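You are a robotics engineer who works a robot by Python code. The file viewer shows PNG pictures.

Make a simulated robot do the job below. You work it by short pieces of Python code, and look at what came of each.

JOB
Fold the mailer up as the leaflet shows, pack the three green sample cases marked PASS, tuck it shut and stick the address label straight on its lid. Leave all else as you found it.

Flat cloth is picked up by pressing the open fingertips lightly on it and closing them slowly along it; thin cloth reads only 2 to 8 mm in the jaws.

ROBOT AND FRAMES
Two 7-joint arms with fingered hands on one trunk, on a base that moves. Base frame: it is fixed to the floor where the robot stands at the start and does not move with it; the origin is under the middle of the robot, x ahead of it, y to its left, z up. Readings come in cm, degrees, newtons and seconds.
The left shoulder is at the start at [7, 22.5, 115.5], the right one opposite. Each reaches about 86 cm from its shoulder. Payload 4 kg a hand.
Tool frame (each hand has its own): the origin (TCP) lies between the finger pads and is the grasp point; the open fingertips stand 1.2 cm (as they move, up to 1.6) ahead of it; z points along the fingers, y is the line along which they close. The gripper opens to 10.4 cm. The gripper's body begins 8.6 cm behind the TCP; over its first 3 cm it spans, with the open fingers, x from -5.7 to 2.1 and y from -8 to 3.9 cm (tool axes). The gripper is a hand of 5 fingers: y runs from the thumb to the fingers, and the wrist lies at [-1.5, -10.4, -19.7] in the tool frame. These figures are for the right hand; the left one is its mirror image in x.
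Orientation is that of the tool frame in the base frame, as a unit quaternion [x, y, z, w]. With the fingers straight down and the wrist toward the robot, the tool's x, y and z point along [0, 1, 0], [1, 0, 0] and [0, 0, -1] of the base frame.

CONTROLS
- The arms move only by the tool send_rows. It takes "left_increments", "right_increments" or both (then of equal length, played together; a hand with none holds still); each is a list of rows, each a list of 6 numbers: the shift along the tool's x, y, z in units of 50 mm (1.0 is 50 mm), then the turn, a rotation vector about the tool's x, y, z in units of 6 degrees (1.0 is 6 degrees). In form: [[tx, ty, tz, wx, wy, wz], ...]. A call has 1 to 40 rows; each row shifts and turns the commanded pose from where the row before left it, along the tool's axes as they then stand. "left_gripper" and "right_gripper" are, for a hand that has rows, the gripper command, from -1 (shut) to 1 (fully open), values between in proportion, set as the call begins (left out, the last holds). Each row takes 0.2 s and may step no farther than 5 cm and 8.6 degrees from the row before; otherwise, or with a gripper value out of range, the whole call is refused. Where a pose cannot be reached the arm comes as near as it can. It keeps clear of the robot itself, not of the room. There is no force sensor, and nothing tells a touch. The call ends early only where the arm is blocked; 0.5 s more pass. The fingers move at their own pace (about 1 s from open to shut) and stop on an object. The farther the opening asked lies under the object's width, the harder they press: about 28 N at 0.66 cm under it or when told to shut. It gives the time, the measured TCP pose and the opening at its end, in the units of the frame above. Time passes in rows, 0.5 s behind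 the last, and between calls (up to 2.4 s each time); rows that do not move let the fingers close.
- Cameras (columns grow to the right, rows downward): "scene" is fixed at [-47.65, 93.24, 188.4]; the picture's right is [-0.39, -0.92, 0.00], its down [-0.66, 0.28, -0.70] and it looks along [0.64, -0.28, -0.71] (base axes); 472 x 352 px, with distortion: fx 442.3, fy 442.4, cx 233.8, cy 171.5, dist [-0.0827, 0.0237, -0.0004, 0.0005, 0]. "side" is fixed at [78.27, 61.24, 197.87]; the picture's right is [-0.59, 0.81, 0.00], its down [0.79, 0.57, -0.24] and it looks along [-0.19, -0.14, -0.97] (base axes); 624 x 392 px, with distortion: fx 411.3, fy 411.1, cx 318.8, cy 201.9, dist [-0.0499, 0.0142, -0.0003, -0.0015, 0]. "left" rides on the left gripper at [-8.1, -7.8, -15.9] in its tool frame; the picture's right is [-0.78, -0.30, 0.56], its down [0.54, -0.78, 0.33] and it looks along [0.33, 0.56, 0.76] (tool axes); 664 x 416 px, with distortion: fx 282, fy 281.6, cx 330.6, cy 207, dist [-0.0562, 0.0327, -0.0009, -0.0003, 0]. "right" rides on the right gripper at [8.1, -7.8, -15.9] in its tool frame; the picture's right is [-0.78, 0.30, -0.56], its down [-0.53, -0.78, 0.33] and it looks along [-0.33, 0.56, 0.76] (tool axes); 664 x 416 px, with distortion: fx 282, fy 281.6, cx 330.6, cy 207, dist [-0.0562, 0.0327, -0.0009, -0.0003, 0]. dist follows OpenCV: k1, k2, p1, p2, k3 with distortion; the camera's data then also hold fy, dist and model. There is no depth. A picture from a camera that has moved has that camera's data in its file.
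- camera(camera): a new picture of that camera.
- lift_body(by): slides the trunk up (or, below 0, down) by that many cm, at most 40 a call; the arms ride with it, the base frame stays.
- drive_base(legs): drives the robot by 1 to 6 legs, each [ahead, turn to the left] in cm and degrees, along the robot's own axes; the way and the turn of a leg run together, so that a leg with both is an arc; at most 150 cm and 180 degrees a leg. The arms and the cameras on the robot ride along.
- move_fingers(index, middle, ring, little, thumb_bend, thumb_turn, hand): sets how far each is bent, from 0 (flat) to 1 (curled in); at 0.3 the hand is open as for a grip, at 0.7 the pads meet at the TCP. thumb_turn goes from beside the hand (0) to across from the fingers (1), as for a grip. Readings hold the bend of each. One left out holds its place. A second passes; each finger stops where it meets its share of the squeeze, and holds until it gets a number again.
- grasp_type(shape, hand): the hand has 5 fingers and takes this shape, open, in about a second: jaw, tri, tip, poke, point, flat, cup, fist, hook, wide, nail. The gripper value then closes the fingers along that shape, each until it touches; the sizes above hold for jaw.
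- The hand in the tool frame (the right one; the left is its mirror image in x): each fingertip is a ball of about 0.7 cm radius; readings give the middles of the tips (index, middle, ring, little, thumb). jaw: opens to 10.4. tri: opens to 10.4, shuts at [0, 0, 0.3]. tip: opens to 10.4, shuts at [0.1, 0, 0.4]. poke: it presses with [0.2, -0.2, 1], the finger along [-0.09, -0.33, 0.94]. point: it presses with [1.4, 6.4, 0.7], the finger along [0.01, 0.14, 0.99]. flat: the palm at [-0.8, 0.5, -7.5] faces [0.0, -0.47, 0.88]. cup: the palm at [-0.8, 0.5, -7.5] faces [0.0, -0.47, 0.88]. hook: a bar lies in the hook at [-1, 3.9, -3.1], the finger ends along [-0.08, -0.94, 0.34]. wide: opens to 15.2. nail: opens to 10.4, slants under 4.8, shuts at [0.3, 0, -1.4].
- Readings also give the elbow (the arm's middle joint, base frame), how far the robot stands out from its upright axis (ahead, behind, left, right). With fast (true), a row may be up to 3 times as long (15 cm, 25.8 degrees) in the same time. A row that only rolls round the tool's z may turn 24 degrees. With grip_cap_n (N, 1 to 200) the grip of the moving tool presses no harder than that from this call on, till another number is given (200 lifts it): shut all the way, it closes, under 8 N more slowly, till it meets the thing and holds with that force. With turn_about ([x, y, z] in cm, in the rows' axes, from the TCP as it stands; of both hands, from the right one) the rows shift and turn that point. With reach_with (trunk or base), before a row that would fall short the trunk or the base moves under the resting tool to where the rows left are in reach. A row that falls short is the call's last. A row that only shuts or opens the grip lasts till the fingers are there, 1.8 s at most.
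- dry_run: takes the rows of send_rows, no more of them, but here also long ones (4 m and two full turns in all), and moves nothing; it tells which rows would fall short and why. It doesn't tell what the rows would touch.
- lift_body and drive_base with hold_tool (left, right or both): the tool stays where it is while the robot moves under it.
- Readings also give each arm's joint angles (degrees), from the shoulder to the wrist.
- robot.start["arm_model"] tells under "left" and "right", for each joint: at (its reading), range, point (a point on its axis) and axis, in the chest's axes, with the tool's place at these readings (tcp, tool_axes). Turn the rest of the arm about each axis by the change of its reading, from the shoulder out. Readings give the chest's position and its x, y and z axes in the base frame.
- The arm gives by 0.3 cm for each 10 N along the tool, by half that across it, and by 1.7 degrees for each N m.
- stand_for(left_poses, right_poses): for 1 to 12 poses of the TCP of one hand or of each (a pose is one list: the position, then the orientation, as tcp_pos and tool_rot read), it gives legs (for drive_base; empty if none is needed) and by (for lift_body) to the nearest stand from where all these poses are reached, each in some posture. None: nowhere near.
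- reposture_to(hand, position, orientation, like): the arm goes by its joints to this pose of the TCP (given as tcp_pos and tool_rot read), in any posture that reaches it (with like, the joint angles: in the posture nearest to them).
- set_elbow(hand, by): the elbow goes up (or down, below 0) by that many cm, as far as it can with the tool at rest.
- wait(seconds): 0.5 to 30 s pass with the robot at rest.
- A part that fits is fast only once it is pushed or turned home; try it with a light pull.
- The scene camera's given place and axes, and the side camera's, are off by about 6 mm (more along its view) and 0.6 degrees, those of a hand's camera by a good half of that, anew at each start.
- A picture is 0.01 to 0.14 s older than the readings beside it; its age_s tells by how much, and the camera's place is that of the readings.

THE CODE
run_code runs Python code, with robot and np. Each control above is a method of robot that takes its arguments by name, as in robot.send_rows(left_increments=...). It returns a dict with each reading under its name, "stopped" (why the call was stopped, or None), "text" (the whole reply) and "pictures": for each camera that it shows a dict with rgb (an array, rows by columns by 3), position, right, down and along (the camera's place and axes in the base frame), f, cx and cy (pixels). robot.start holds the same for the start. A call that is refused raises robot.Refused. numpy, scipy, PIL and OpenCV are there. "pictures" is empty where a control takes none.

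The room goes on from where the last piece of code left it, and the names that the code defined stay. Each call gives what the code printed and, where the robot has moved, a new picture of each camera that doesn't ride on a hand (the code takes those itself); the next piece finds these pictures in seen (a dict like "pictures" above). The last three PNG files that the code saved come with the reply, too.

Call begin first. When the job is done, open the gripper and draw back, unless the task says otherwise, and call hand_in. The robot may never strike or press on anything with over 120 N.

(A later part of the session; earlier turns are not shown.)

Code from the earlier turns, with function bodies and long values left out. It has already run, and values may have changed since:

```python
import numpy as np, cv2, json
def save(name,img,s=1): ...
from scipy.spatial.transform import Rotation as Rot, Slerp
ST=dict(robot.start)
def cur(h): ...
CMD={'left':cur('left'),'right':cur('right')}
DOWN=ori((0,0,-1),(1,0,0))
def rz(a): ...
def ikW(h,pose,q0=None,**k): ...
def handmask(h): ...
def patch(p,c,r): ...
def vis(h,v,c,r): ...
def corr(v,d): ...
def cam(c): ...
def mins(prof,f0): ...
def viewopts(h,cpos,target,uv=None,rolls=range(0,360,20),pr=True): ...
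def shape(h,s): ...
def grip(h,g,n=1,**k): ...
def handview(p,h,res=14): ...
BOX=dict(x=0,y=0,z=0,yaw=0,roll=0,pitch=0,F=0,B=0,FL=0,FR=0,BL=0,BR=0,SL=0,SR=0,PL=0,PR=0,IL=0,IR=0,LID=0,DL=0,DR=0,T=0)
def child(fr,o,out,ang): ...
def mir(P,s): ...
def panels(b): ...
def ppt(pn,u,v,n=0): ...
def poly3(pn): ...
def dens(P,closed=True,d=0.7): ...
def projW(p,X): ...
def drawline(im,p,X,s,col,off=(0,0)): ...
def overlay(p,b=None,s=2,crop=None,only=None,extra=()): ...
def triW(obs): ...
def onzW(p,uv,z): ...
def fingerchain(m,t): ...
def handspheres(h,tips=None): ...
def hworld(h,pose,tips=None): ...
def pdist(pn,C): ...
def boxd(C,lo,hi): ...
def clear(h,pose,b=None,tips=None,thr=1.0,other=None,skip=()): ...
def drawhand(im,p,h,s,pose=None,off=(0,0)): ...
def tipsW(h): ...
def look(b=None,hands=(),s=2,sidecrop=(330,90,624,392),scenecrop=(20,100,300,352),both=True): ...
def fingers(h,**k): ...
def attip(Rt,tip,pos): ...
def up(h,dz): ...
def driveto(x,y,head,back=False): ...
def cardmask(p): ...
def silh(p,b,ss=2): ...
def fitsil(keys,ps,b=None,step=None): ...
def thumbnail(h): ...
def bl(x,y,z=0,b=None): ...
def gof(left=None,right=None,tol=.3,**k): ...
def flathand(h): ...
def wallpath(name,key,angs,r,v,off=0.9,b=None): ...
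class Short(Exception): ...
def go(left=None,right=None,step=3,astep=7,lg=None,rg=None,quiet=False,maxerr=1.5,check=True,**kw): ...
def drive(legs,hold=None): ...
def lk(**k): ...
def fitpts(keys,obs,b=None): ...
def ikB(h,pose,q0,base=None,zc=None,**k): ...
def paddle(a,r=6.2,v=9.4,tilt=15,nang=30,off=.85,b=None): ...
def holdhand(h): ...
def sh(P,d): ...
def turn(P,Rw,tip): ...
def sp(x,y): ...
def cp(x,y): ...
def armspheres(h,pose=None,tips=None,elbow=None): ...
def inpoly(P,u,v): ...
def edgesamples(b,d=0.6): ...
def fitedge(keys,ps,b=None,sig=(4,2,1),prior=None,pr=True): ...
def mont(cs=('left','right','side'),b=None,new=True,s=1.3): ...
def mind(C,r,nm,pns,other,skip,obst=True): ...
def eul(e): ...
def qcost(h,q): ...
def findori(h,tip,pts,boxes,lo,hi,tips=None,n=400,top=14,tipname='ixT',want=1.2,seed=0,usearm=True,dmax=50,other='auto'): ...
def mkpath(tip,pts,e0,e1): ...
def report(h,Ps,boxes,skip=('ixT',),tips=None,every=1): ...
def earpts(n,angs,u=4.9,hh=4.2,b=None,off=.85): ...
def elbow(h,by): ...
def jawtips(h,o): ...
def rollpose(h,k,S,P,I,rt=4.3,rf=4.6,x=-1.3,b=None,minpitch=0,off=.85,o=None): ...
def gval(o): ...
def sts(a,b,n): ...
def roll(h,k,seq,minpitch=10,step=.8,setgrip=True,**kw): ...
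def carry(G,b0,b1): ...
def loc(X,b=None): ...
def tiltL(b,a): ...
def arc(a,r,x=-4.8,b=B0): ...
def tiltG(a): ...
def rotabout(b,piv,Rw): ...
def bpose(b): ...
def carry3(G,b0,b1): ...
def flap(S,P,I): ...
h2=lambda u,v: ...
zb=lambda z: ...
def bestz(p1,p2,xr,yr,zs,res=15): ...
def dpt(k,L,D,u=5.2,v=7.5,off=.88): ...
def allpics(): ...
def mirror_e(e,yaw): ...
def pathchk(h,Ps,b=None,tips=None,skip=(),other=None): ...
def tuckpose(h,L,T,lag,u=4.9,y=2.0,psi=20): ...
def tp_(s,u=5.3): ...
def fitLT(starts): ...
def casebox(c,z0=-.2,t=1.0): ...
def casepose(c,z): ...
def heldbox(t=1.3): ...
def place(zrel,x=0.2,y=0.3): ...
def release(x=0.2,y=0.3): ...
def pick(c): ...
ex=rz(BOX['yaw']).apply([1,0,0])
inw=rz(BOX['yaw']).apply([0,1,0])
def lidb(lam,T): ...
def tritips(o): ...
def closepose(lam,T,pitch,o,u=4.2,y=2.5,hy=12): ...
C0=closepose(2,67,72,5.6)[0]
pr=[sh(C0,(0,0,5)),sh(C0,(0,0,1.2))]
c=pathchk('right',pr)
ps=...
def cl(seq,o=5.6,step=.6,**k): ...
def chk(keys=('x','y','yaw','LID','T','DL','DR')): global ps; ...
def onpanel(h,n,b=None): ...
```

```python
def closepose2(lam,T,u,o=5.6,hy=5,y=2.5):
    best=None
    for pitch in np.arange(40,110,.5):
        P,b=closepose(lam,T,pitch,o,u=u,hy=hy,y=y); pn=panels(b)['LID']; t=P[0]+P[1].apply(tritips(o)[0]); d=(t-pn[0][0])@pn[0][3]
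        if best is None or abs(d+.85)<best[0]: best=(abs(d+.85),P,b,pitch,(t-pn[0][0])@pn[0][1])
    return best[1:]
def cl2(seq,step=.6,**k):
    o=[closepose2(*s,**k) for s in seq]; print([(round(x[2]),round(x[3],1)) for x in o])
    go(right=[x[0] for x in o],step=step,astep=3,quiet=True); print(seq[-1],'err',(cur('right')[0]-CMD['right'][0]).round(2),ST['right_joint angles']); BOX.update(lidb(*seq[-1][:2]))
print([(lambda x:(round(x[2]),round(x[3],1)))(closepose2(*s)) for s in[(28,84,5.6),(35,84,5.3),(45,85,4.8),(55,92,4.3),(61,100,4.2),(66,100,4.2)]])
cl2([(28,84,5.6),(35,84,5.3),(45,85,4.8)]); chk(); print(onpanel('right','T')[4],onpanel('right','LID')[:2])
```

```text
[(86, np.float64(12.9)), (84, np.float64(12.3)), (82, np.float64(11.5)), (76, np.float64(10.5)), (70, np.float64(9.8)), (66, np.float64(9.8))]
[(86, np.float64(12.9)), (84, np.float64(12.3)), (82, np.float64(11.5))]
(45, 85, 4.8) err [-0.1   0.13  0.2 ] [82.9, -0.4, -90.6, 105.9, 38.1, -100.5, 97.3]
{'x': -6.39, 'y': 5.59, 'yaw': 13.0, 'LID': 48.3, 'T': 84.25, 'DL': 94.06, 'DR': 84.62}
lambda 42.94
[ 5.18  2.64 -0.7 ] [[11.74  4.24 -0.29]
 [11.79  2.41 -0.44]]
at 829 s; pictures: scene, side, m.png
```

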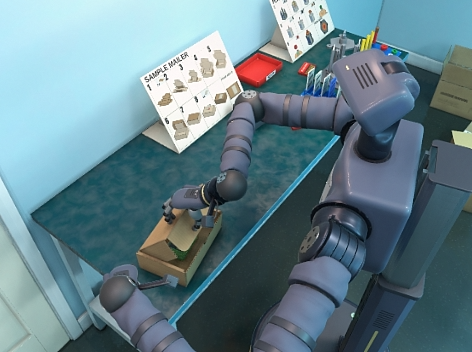

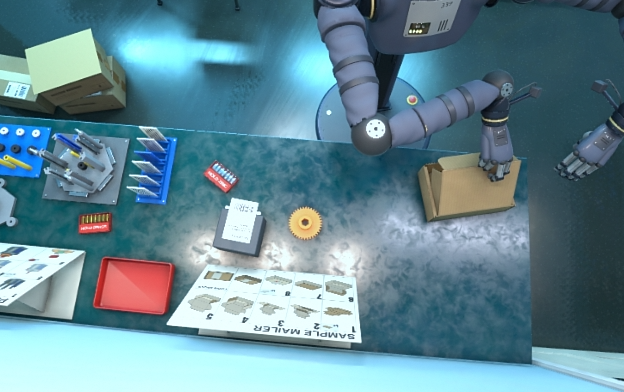

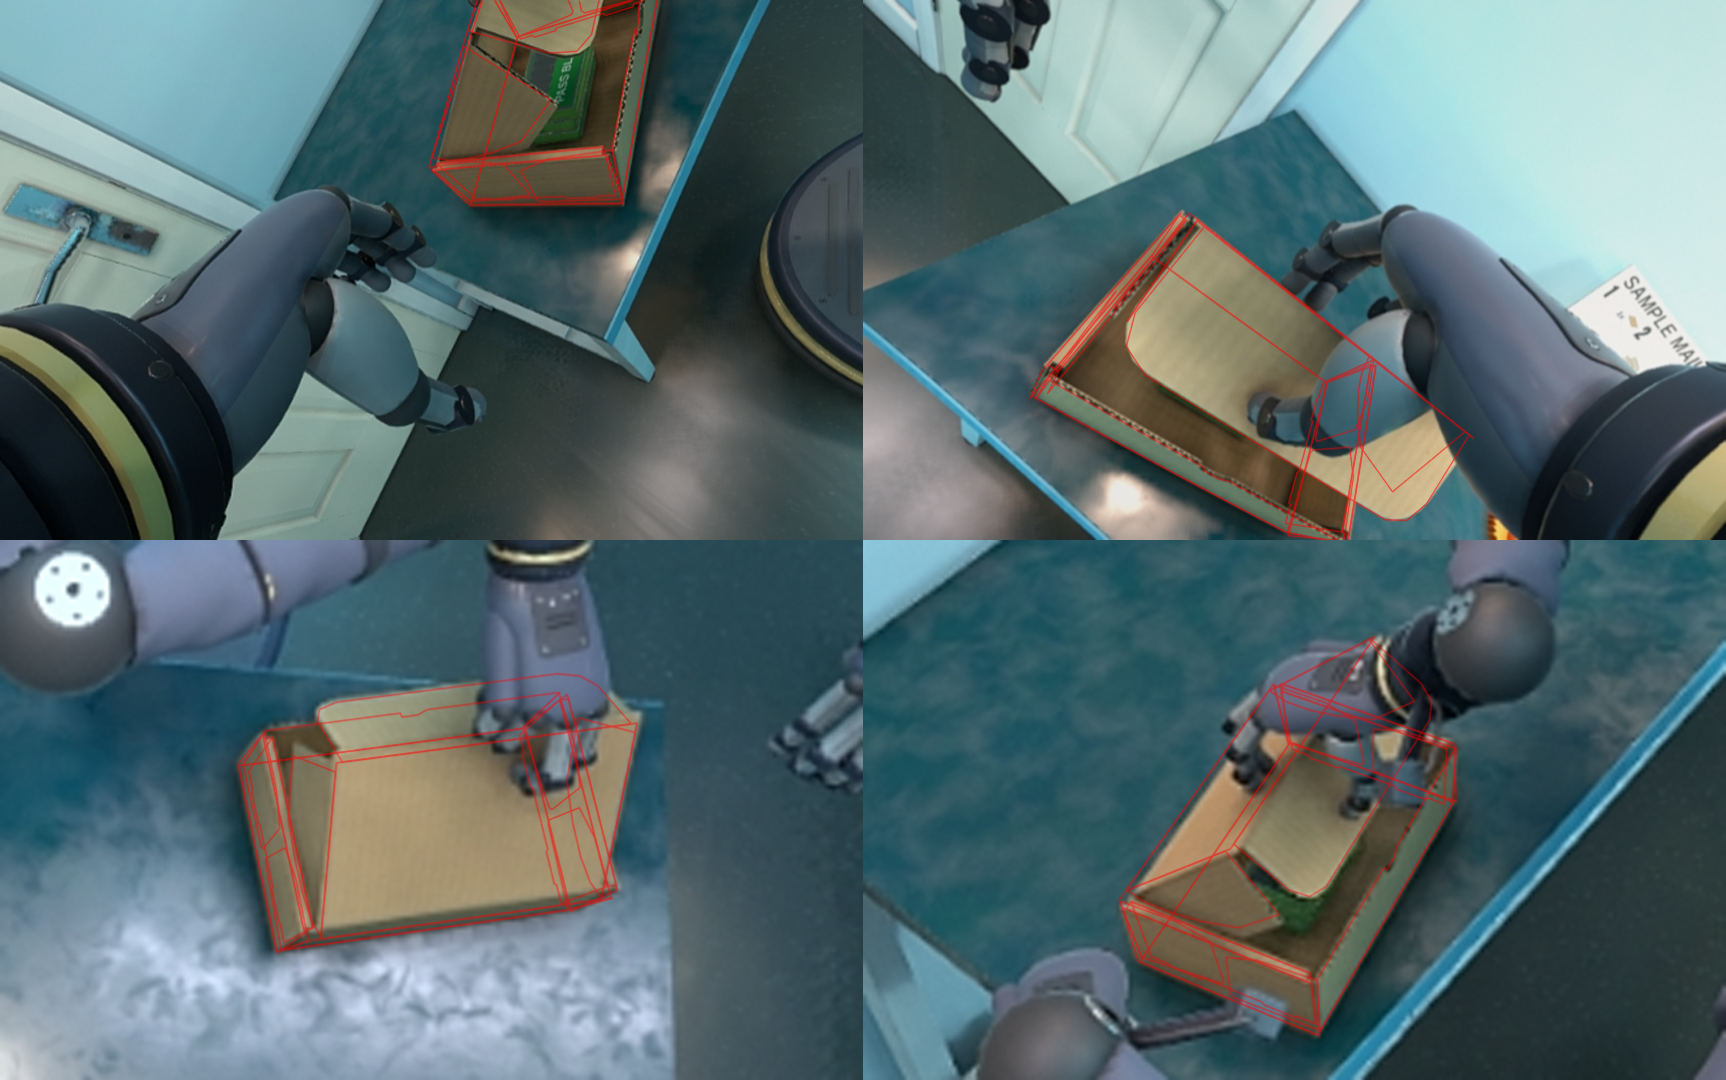

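```python
lam=BOX['LID']-90+BOX['B']; b=dict(BOX,B=87,LID=lam+3+1); b.update(fitedge(['x','y','yaw','B','LID','T','F'],ps,b,sig=(1.5,1))); BOX.update(b); print(onpanel('right','T')[4],onpanel('right','LID')[:2])
LB=(bl(10.5,6,1.5),rz(BOX['yaw']-85)*DOWN)
print(clear('left',LB,BOX,thr=1.5,other=armspheres('right')))
pl=[(bl(11,24,9),rz(BOX['yaw']-75)*DOWN),sh(LB,ex*2+inw*8+(0,0,3)),sh(LB,ex*2),sh(LB,ex*.4)]
if pathchk('left',pl[:-1],other=armspheres('right'))>1:
    gof(left=pl[:-1]); go(left=pl[-1],step=.8)
    ps=allpics(); mont(['left','right','side','scene'],new=False)
```

```text
{'x': -6.45, 'y': 5.61, 'yaw': 12.8, 'B': 87.38, 'LID': 44.31, 'T': 87.62, 'F': 86.94}
[ 5.18  2.59 -0.61] [[11.47  4.21 -0.3 ]
 [11.52  2.38 -0.46]]
{'table': ('ixT', 0.5), 'B': ('th', 0.4), 'BL': ('th', 0.6), 'LID': ('th', 0.4), 'DL': ('th', 0.5), 'SL': ('th', 1.0), 'PL': ('th', 1.1), 'IL': ('th', 1.1)}
left min (0.52, 'table', 'ixT') at 23 of 24
at 829 s; pictures: none, as the robot has not moved
```

```python
for yw in(-85,-92,-98):
    LB=(bl(10.5,4,1.7),rz(BOX['yaw']+yw)*DOWN); C,r,nm=hworld('left',LB); pn=panels(BOX); d=np.minimum(pdist(pn['B'],C),pdist(pn['LID'],C))-r
    print(yw,{n:(round(d[nm==n].min(),2),loc(C[nm==n][d[nm==n].argmin()]).round(1).tolist()) for n in('th','ix','palm','cam')},ikW('left',LB,[66,30,-63,60,98,-73,-70])[0].round())
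LB=(bl(10.4,4,1.7),rz(BOX['yaw']-92)*DOWN)
pl=[(bl(11,24,9),rz(BOX['yaw']-75)*DOWN),sh(LB,ex*2+inw*10+(0,0,3)),sh(LB,ex*2),sh(LB,ex*.2)]
if pathchk('left',pl[:-1],other=armspheres('right'))>.6:
    gof(left=pl[:-1]); go(left=pl[-1],step=.8)
    ps=allpics(); mont(['left','right','side','scene'],new=False)
```

```text
-85 {'th': (np.float64(0.44), [9.4, 8.2, 7.6]), 'ix': (np.float64(0.83), [9.5, -0.1, 7.6]), 'palm': (np.float64(1.58), [9.1, 1.4, 9.9]), 'cam': (np.float64(0.98), [1.5, 11.6, 18.5])} [ 60.  30. -65.  66.  96. -68. -63.]
-92 {'th': (np.float64(0.95), [9.9, 8.3, 7.6]), 'ix': (np.float64(0.35), [9.0, 0.1, 7.6]), 'palm': (np.float64(1.35), [8.8, 1.6, 9.9]), 'cam': (np.float64(2.13), [2.5, 12.7, 18.5])} [ 62.  28. -65.  61.  98. -73. -71.]
-98 {'th': (np.float64(1.4), [10.4, 8.4, 7.6]), 'ix': (np.float64(-0.03), [8.6, 0.3, 7.6]), 'palm': (np.float64(1.16), [8.6, 1.7, 9.9]), 'cam': (np.float64(3.17), [3.4, 13.5, 18.5])} [ 63.  26. -65.  57.  99. -77. -78.]
left min (0.72, 'table', 'ixT') at 24 of 25
left pos [ 4.75 12.36  1.84] err [-0.    0.09  0.14] aerr 0.3 open 7.42 q [56, 20, -46, 54, 83, -82, -75] elb [-27.  24.  22.]
left pos [ 2.96 11.85  1.87] err [-0.04 -0.01  0.17] aerr 0.2 open 7.42 q [53, 23, -46, 61, 83, -82, -71] elb [-28.  25.  20.]
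at 834 s; pictures: scene, side, m.png
```

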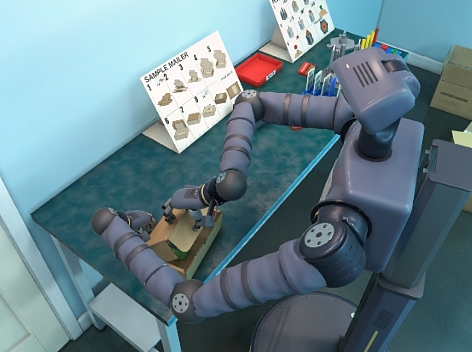

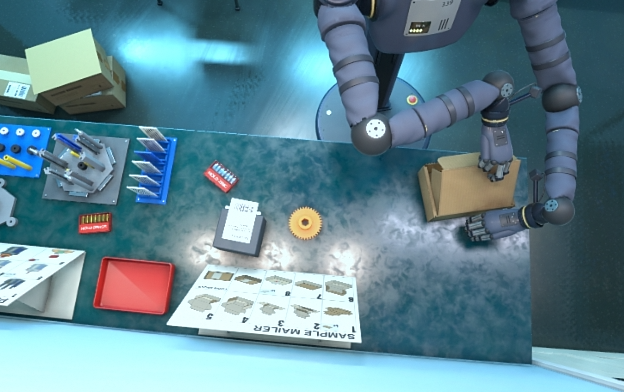

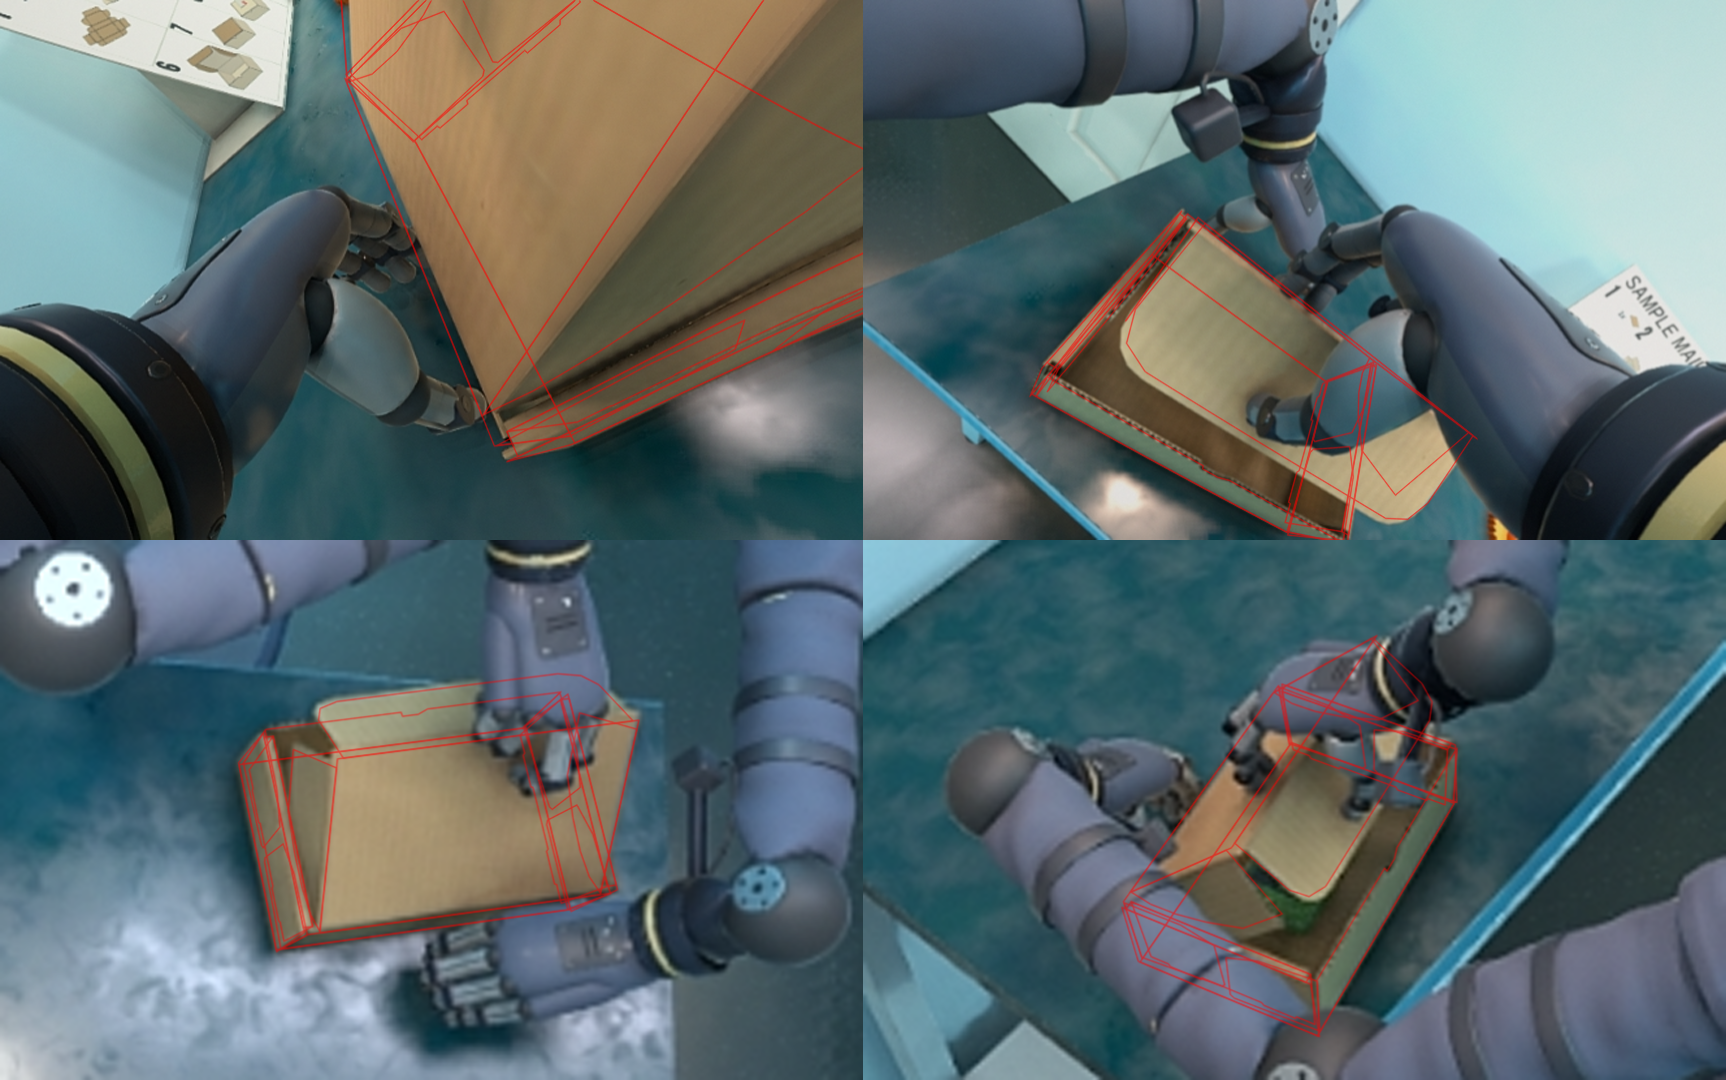

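```python
b=dict(BOX,B=88.5,LID=46.5,T=82,DL=90,DR=90); b.update(fitedge(['x','y','yaw','B','LID','T','F'],ps,b,sig=(1.5,1))); BOX.update(b); print(onpanel('right','T')[4],onpanel('right','LID')[:2])
print(clear('left',cur('left'),BOX,thr=1.5), loc(ppt(panels(BOX)['T'],6.8,0)), loc(ppt(panels(BOX)['F'],7.2,0)))
mont(['left','right','side','scene'],new=False)
```

```text
{'x': -6.41, 'y': 5.63, 'yaw': 12.45, 'B': 88.5, 'LID': 45.0, 'T': 88.75, 'F': 88.44}
[ 4.73  2.45 -0.87] [[11.52  4.01 -0.49]
 [11.46  2.25 -0.68]]
{'table': ('ixT', 0.9), 'B': ('ix', 0.6), 'LID': ('ix', 0.6)} [-7.41 -0.   13.07] [-7.55 -0.    7.2 ]
at 834 s; pictures: m.png
```

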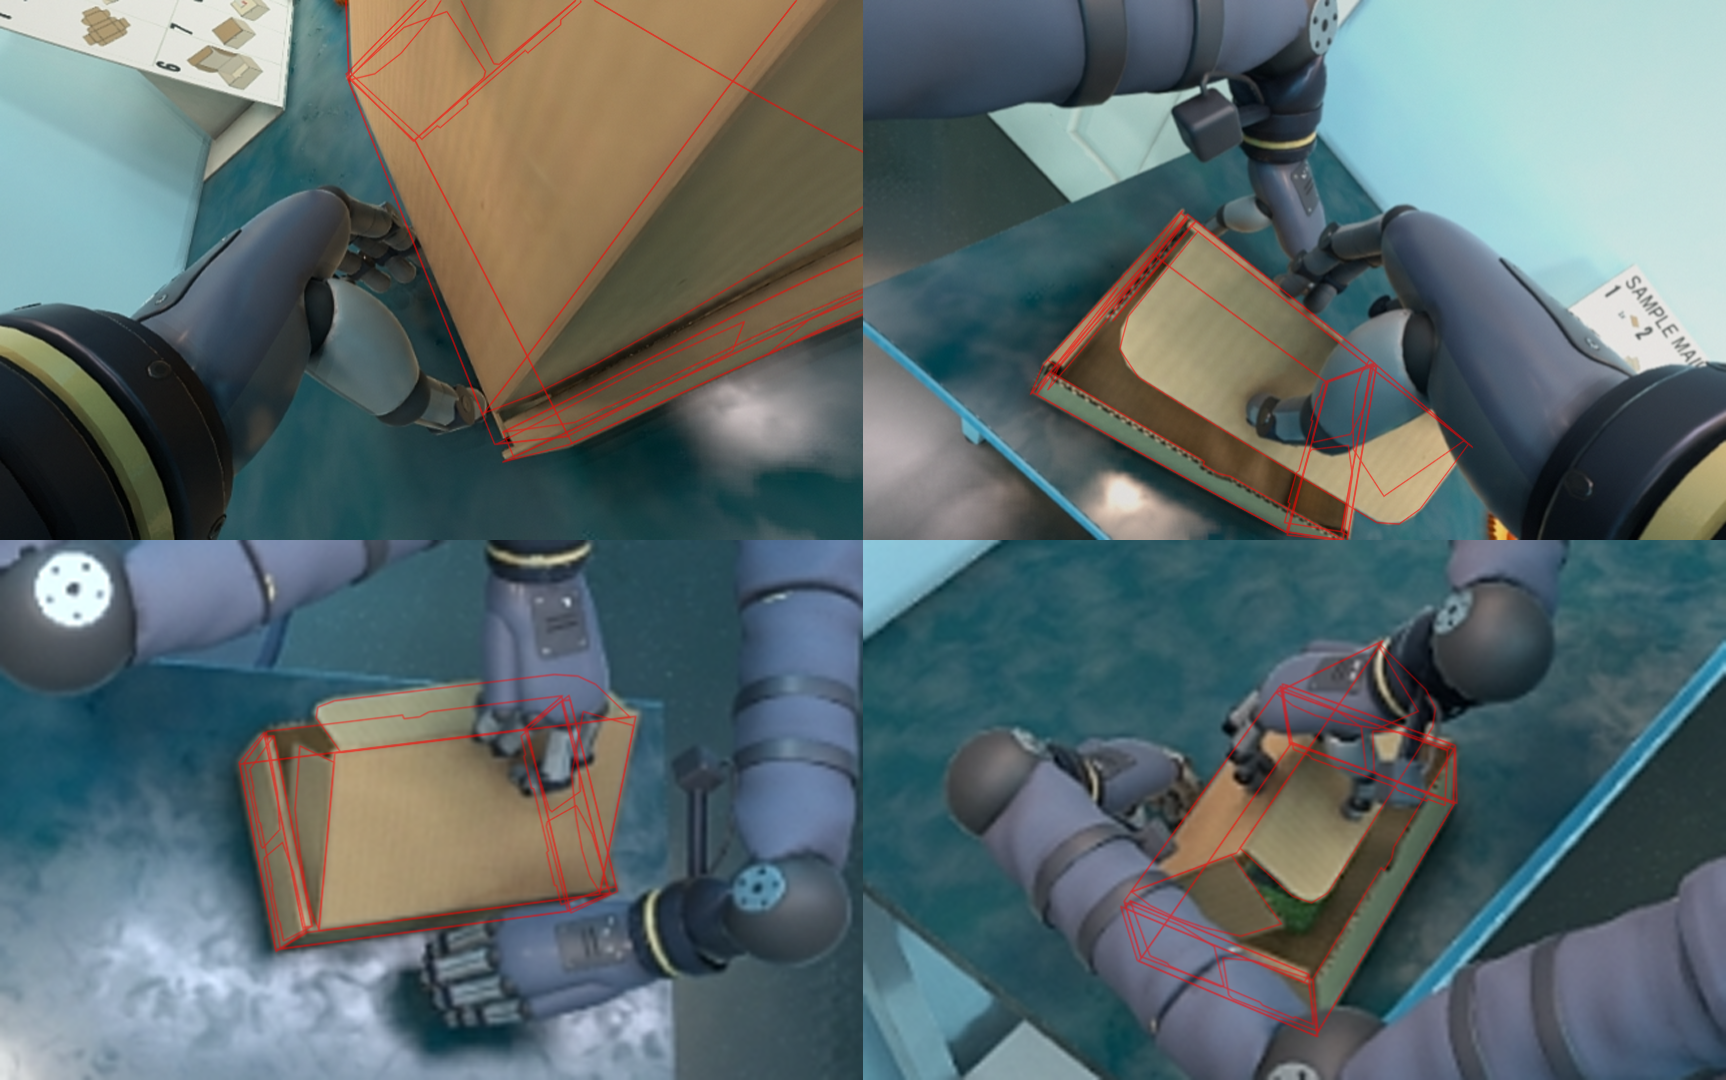

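```python
cl2([(50,92,4.5),(55,98,4.3),(59,102,4.2)],step=.4); chk(('x','y','yaw','B','LID','T','F'))
print(onpanel('right','T')[4],onpanel('right','LID')[:2], loc(ppt(panels(BOX)['T'],6.8,0)), loc(ppt(panels(BOX)['F'],7.2,0)),(cur('left')[0]-CMD['left'][0]).round(2))
save('z.png',overlay(ps[1],None,4,(110,140,470,416)))
```

```text
[(78, np.float64(10.7)), (76, np.float64(10.1)), (72, np.float64(9.7))]
(59, 102, 4.2) err [-0.08  0.12  0.07] [74.5, -1.8, -95.8, 108.4, 20.6, -105.3, 100.0]
{'x': -6.52, 'y': 5.69, 'yaw': 12.65, 'B': 88.5, 'LID': 59.94, 'T': 98.06, 'F': 95.56}
lambda 58.44
[ 4.49  2.54 -0.77] [[ 9.98  3.99 -0.53]
 [ 9.92  2.22 -0.68]] [-7.44  0.    8.5 ] [-6.65 -0.    7.17] [-0.05 -0.03  0.04]
at 836 s; pictures: scene, side, m.png, z.png
```

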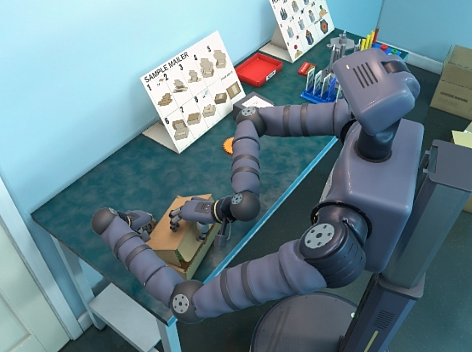

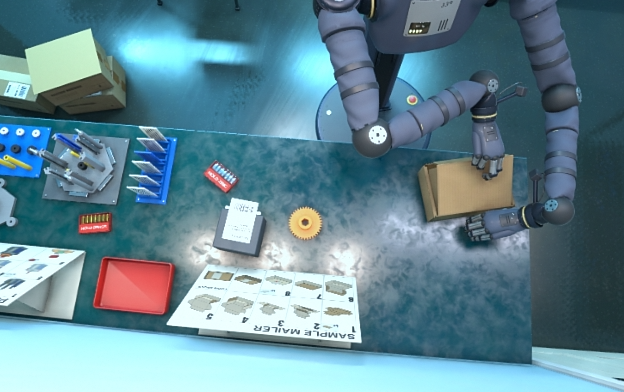

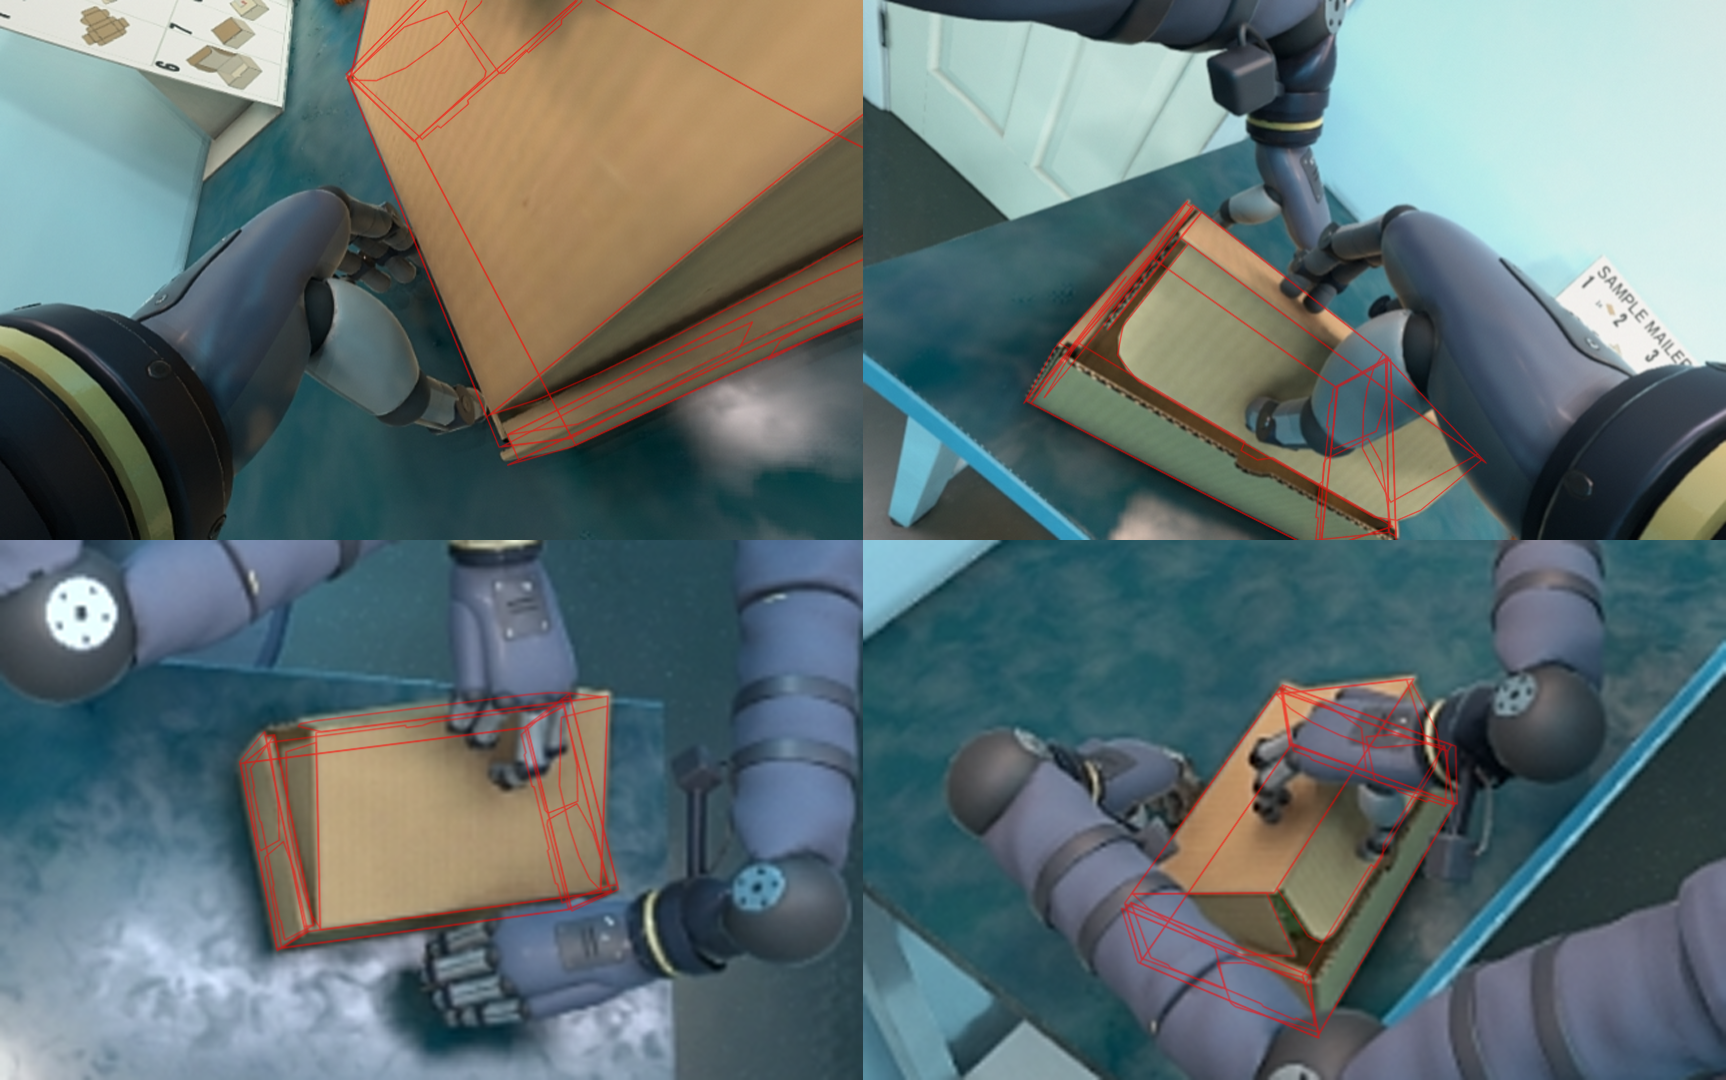

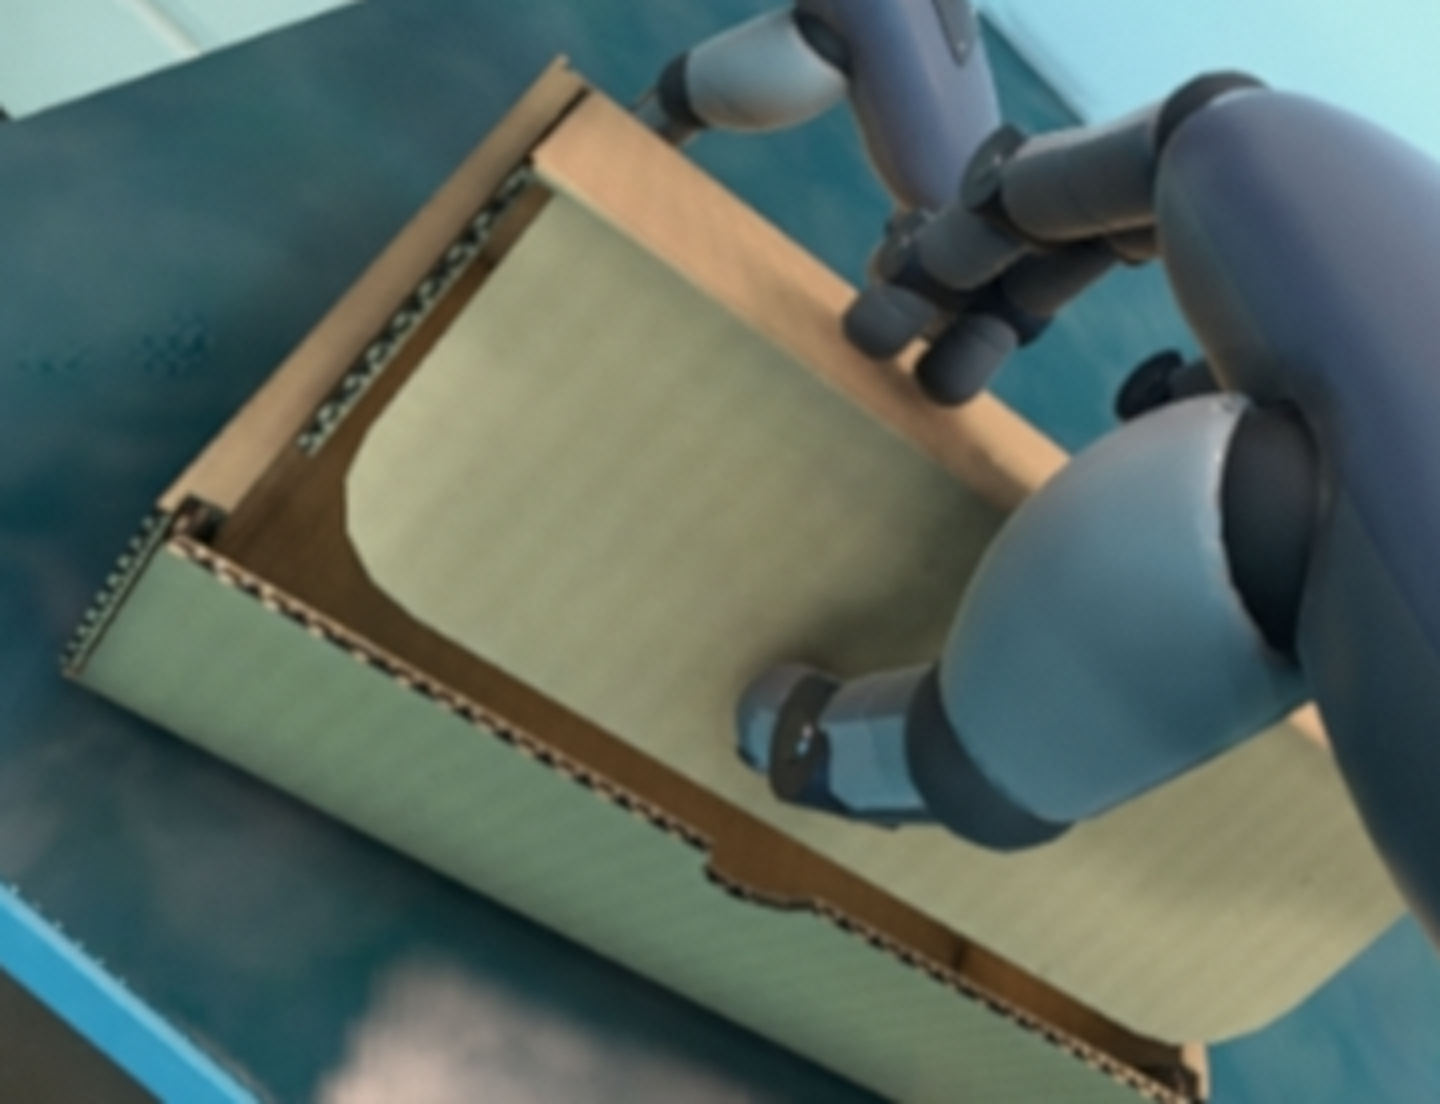

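```python
BOX['F']=88
cl2([(60,106,4.2),(62,107.5,4.2)],step=.3); chk(('B','LID','T'))
print(onpanel('right','T')[4],loc(ppt(panels(BOX)['T'],6.8,0))); i1=overlay(ps[1],None,3,(110,140,470,416))
tipx=loc(ppt(panels(BOX)['T'],6.8,0))[0]
if tipx>-7.15:
    cl2([(65,107.5,4.1),(67.5,107,4.0)],step=.3); chk(('B','LID','T'))
    print(onpanel('right','T')[4],loc(ppt(panels(BOX)['T'],6.8,0)),(cur('left')[0]-CMD['left'][0]).round(2))
save('z.png',np.vstack([i1,overlay(ps[1],None,3,(110,140,470,416))]))
```

```text
[(72, np.float64(9.4)), (70, np.float64(9.3))]
(62, 107.5, 4.2) err [-0.18  0.03  0.13] [68.5, -1.8, -94.9, 108.1, 11.5, -106.9, 95.9]
{'B': 88.88, 'LID': 62.56, 'T': 102.44}
lambda 61.44
[ 4.47  2.53 -0.94] [-7.05  0.    7.55]
[(68, np.float64(9.2)), (66, np.float64(9.2))]
(67.5, 107, 4.0) err [-0.29  0.02  0.16] [63.1, -1.8, -94.4, 108.2, 2.6, -108.1, 92.4]
{'B': 89.25, 'LID': 67.69, 'T': 107.56}
lambda 66.94
[ 4.11  2.53 -1.48] [-6.46  0.    6.07] [-0.05 -0.03  0.05]
at 839 s; pictures: scene, side, m.png, z.png
```

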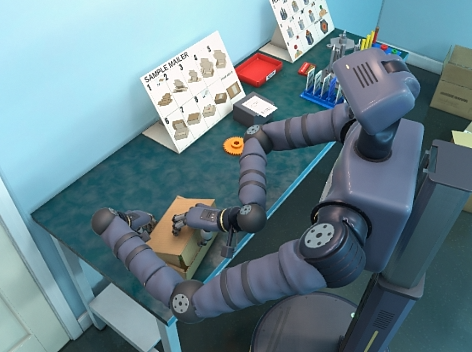

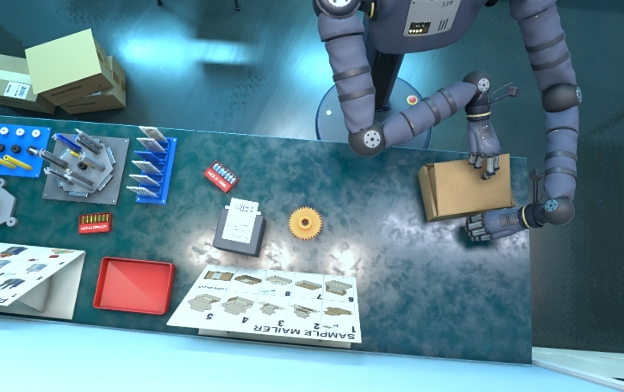

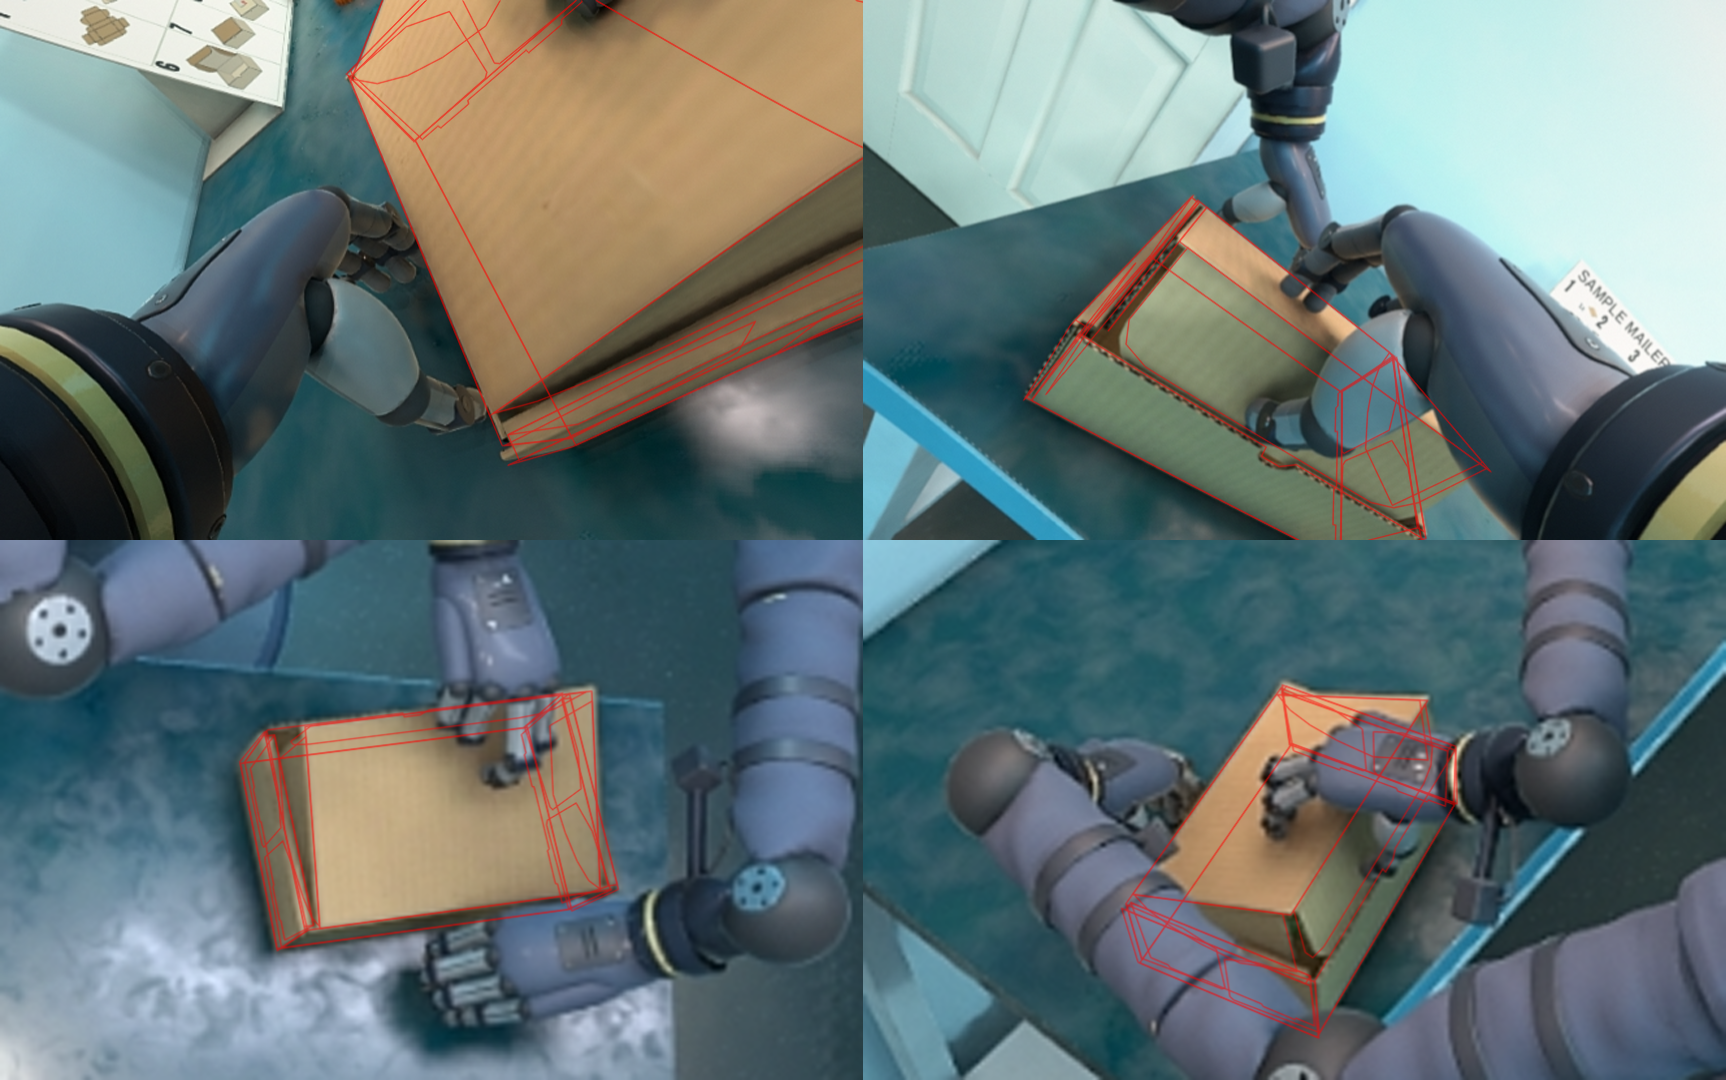

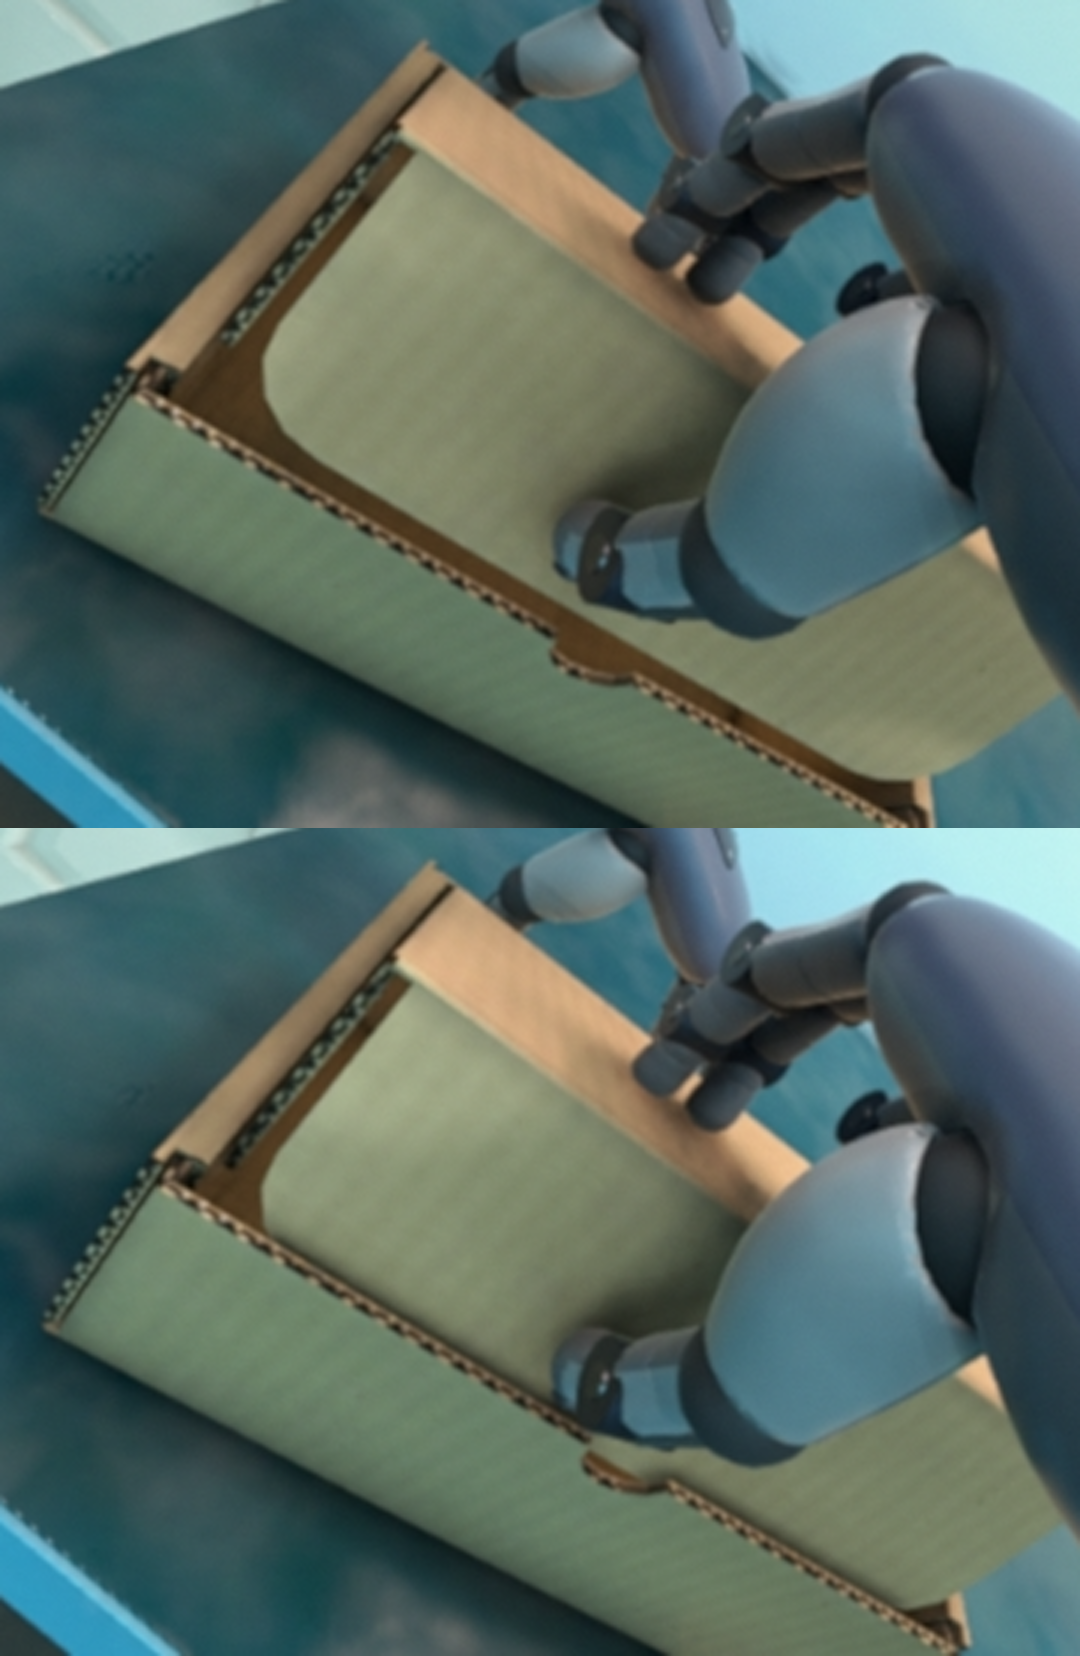

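```python
def presspose(lam,pitch,u=9.6,y=3.3,hy=3):
    b=lidb(lam,90); pn=panels(b)['LID']; p=ppt(pn,u,y*np.sign(pn[0][2]@inw),-.7)
    Rt=Rot.from_rotvec(-inw*np.radians(90-pitch))*rz(BOX['yaw']+hy)*DOWN
    return attip(Rt,(0,3.5,.4),p)
print(onpanel('right','LID')[:2])
go(right=[presspose(68,73),presspose(69,80,u=9.9)],step=.4,astep=2.5,quiet=True); print(loc(tipsW('right')[4]),(cur('right')[0]-CMD['right'][0]).round(2))
for lam in(75,82,87,90):
    go(right=presspose(lam,82,u=10.2),step=.4,astep=2.5,quiet=True); print(lam,loc(tipsW('right')[[0,4]]).round(1).tolist(),(cur('right')[0]-CMD['right'][0]).round(2))
BOX.update(lidb(89,88)); chk(('x','y','yaw','B','LID','F'))
save('z.png',overlay(ps[1],None,4,(110,140,470,416)))
```

```text
[[ 9.67  4.04 -0.65]
 [ 9.58  2.29 -0.7 ]]
[-8.62  2.91 10.37] [-0.06 -0.06  0.09]
75 [[-2.2, 4.1, 10.6], [-9.2, 2.9, 9.7]] [ 0.05 -0.06  0.09]
82 [[-2.5, 4.2, 9.5], [-9.5, 3.0, 8.6]] [0.04 0.06 0.2 ]
87 [[-2.8, 4.2, 8.5], [-9.8, 3.0, 7.6]] [-0.07  0.01  0.05]
90 [[-2.8, 4.3, 8.1], [-9.8, 3.0, 7.2]] [0.   0.09 0.17]
{'x': -6.5, 'y': 5.58, 'yaw': 12.4, 'B': 89.25, 'LID': 90.5, 'F': 92.88}
lambda 89.75
at 844 s; pictures: scene, side, m.png, z.png
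```

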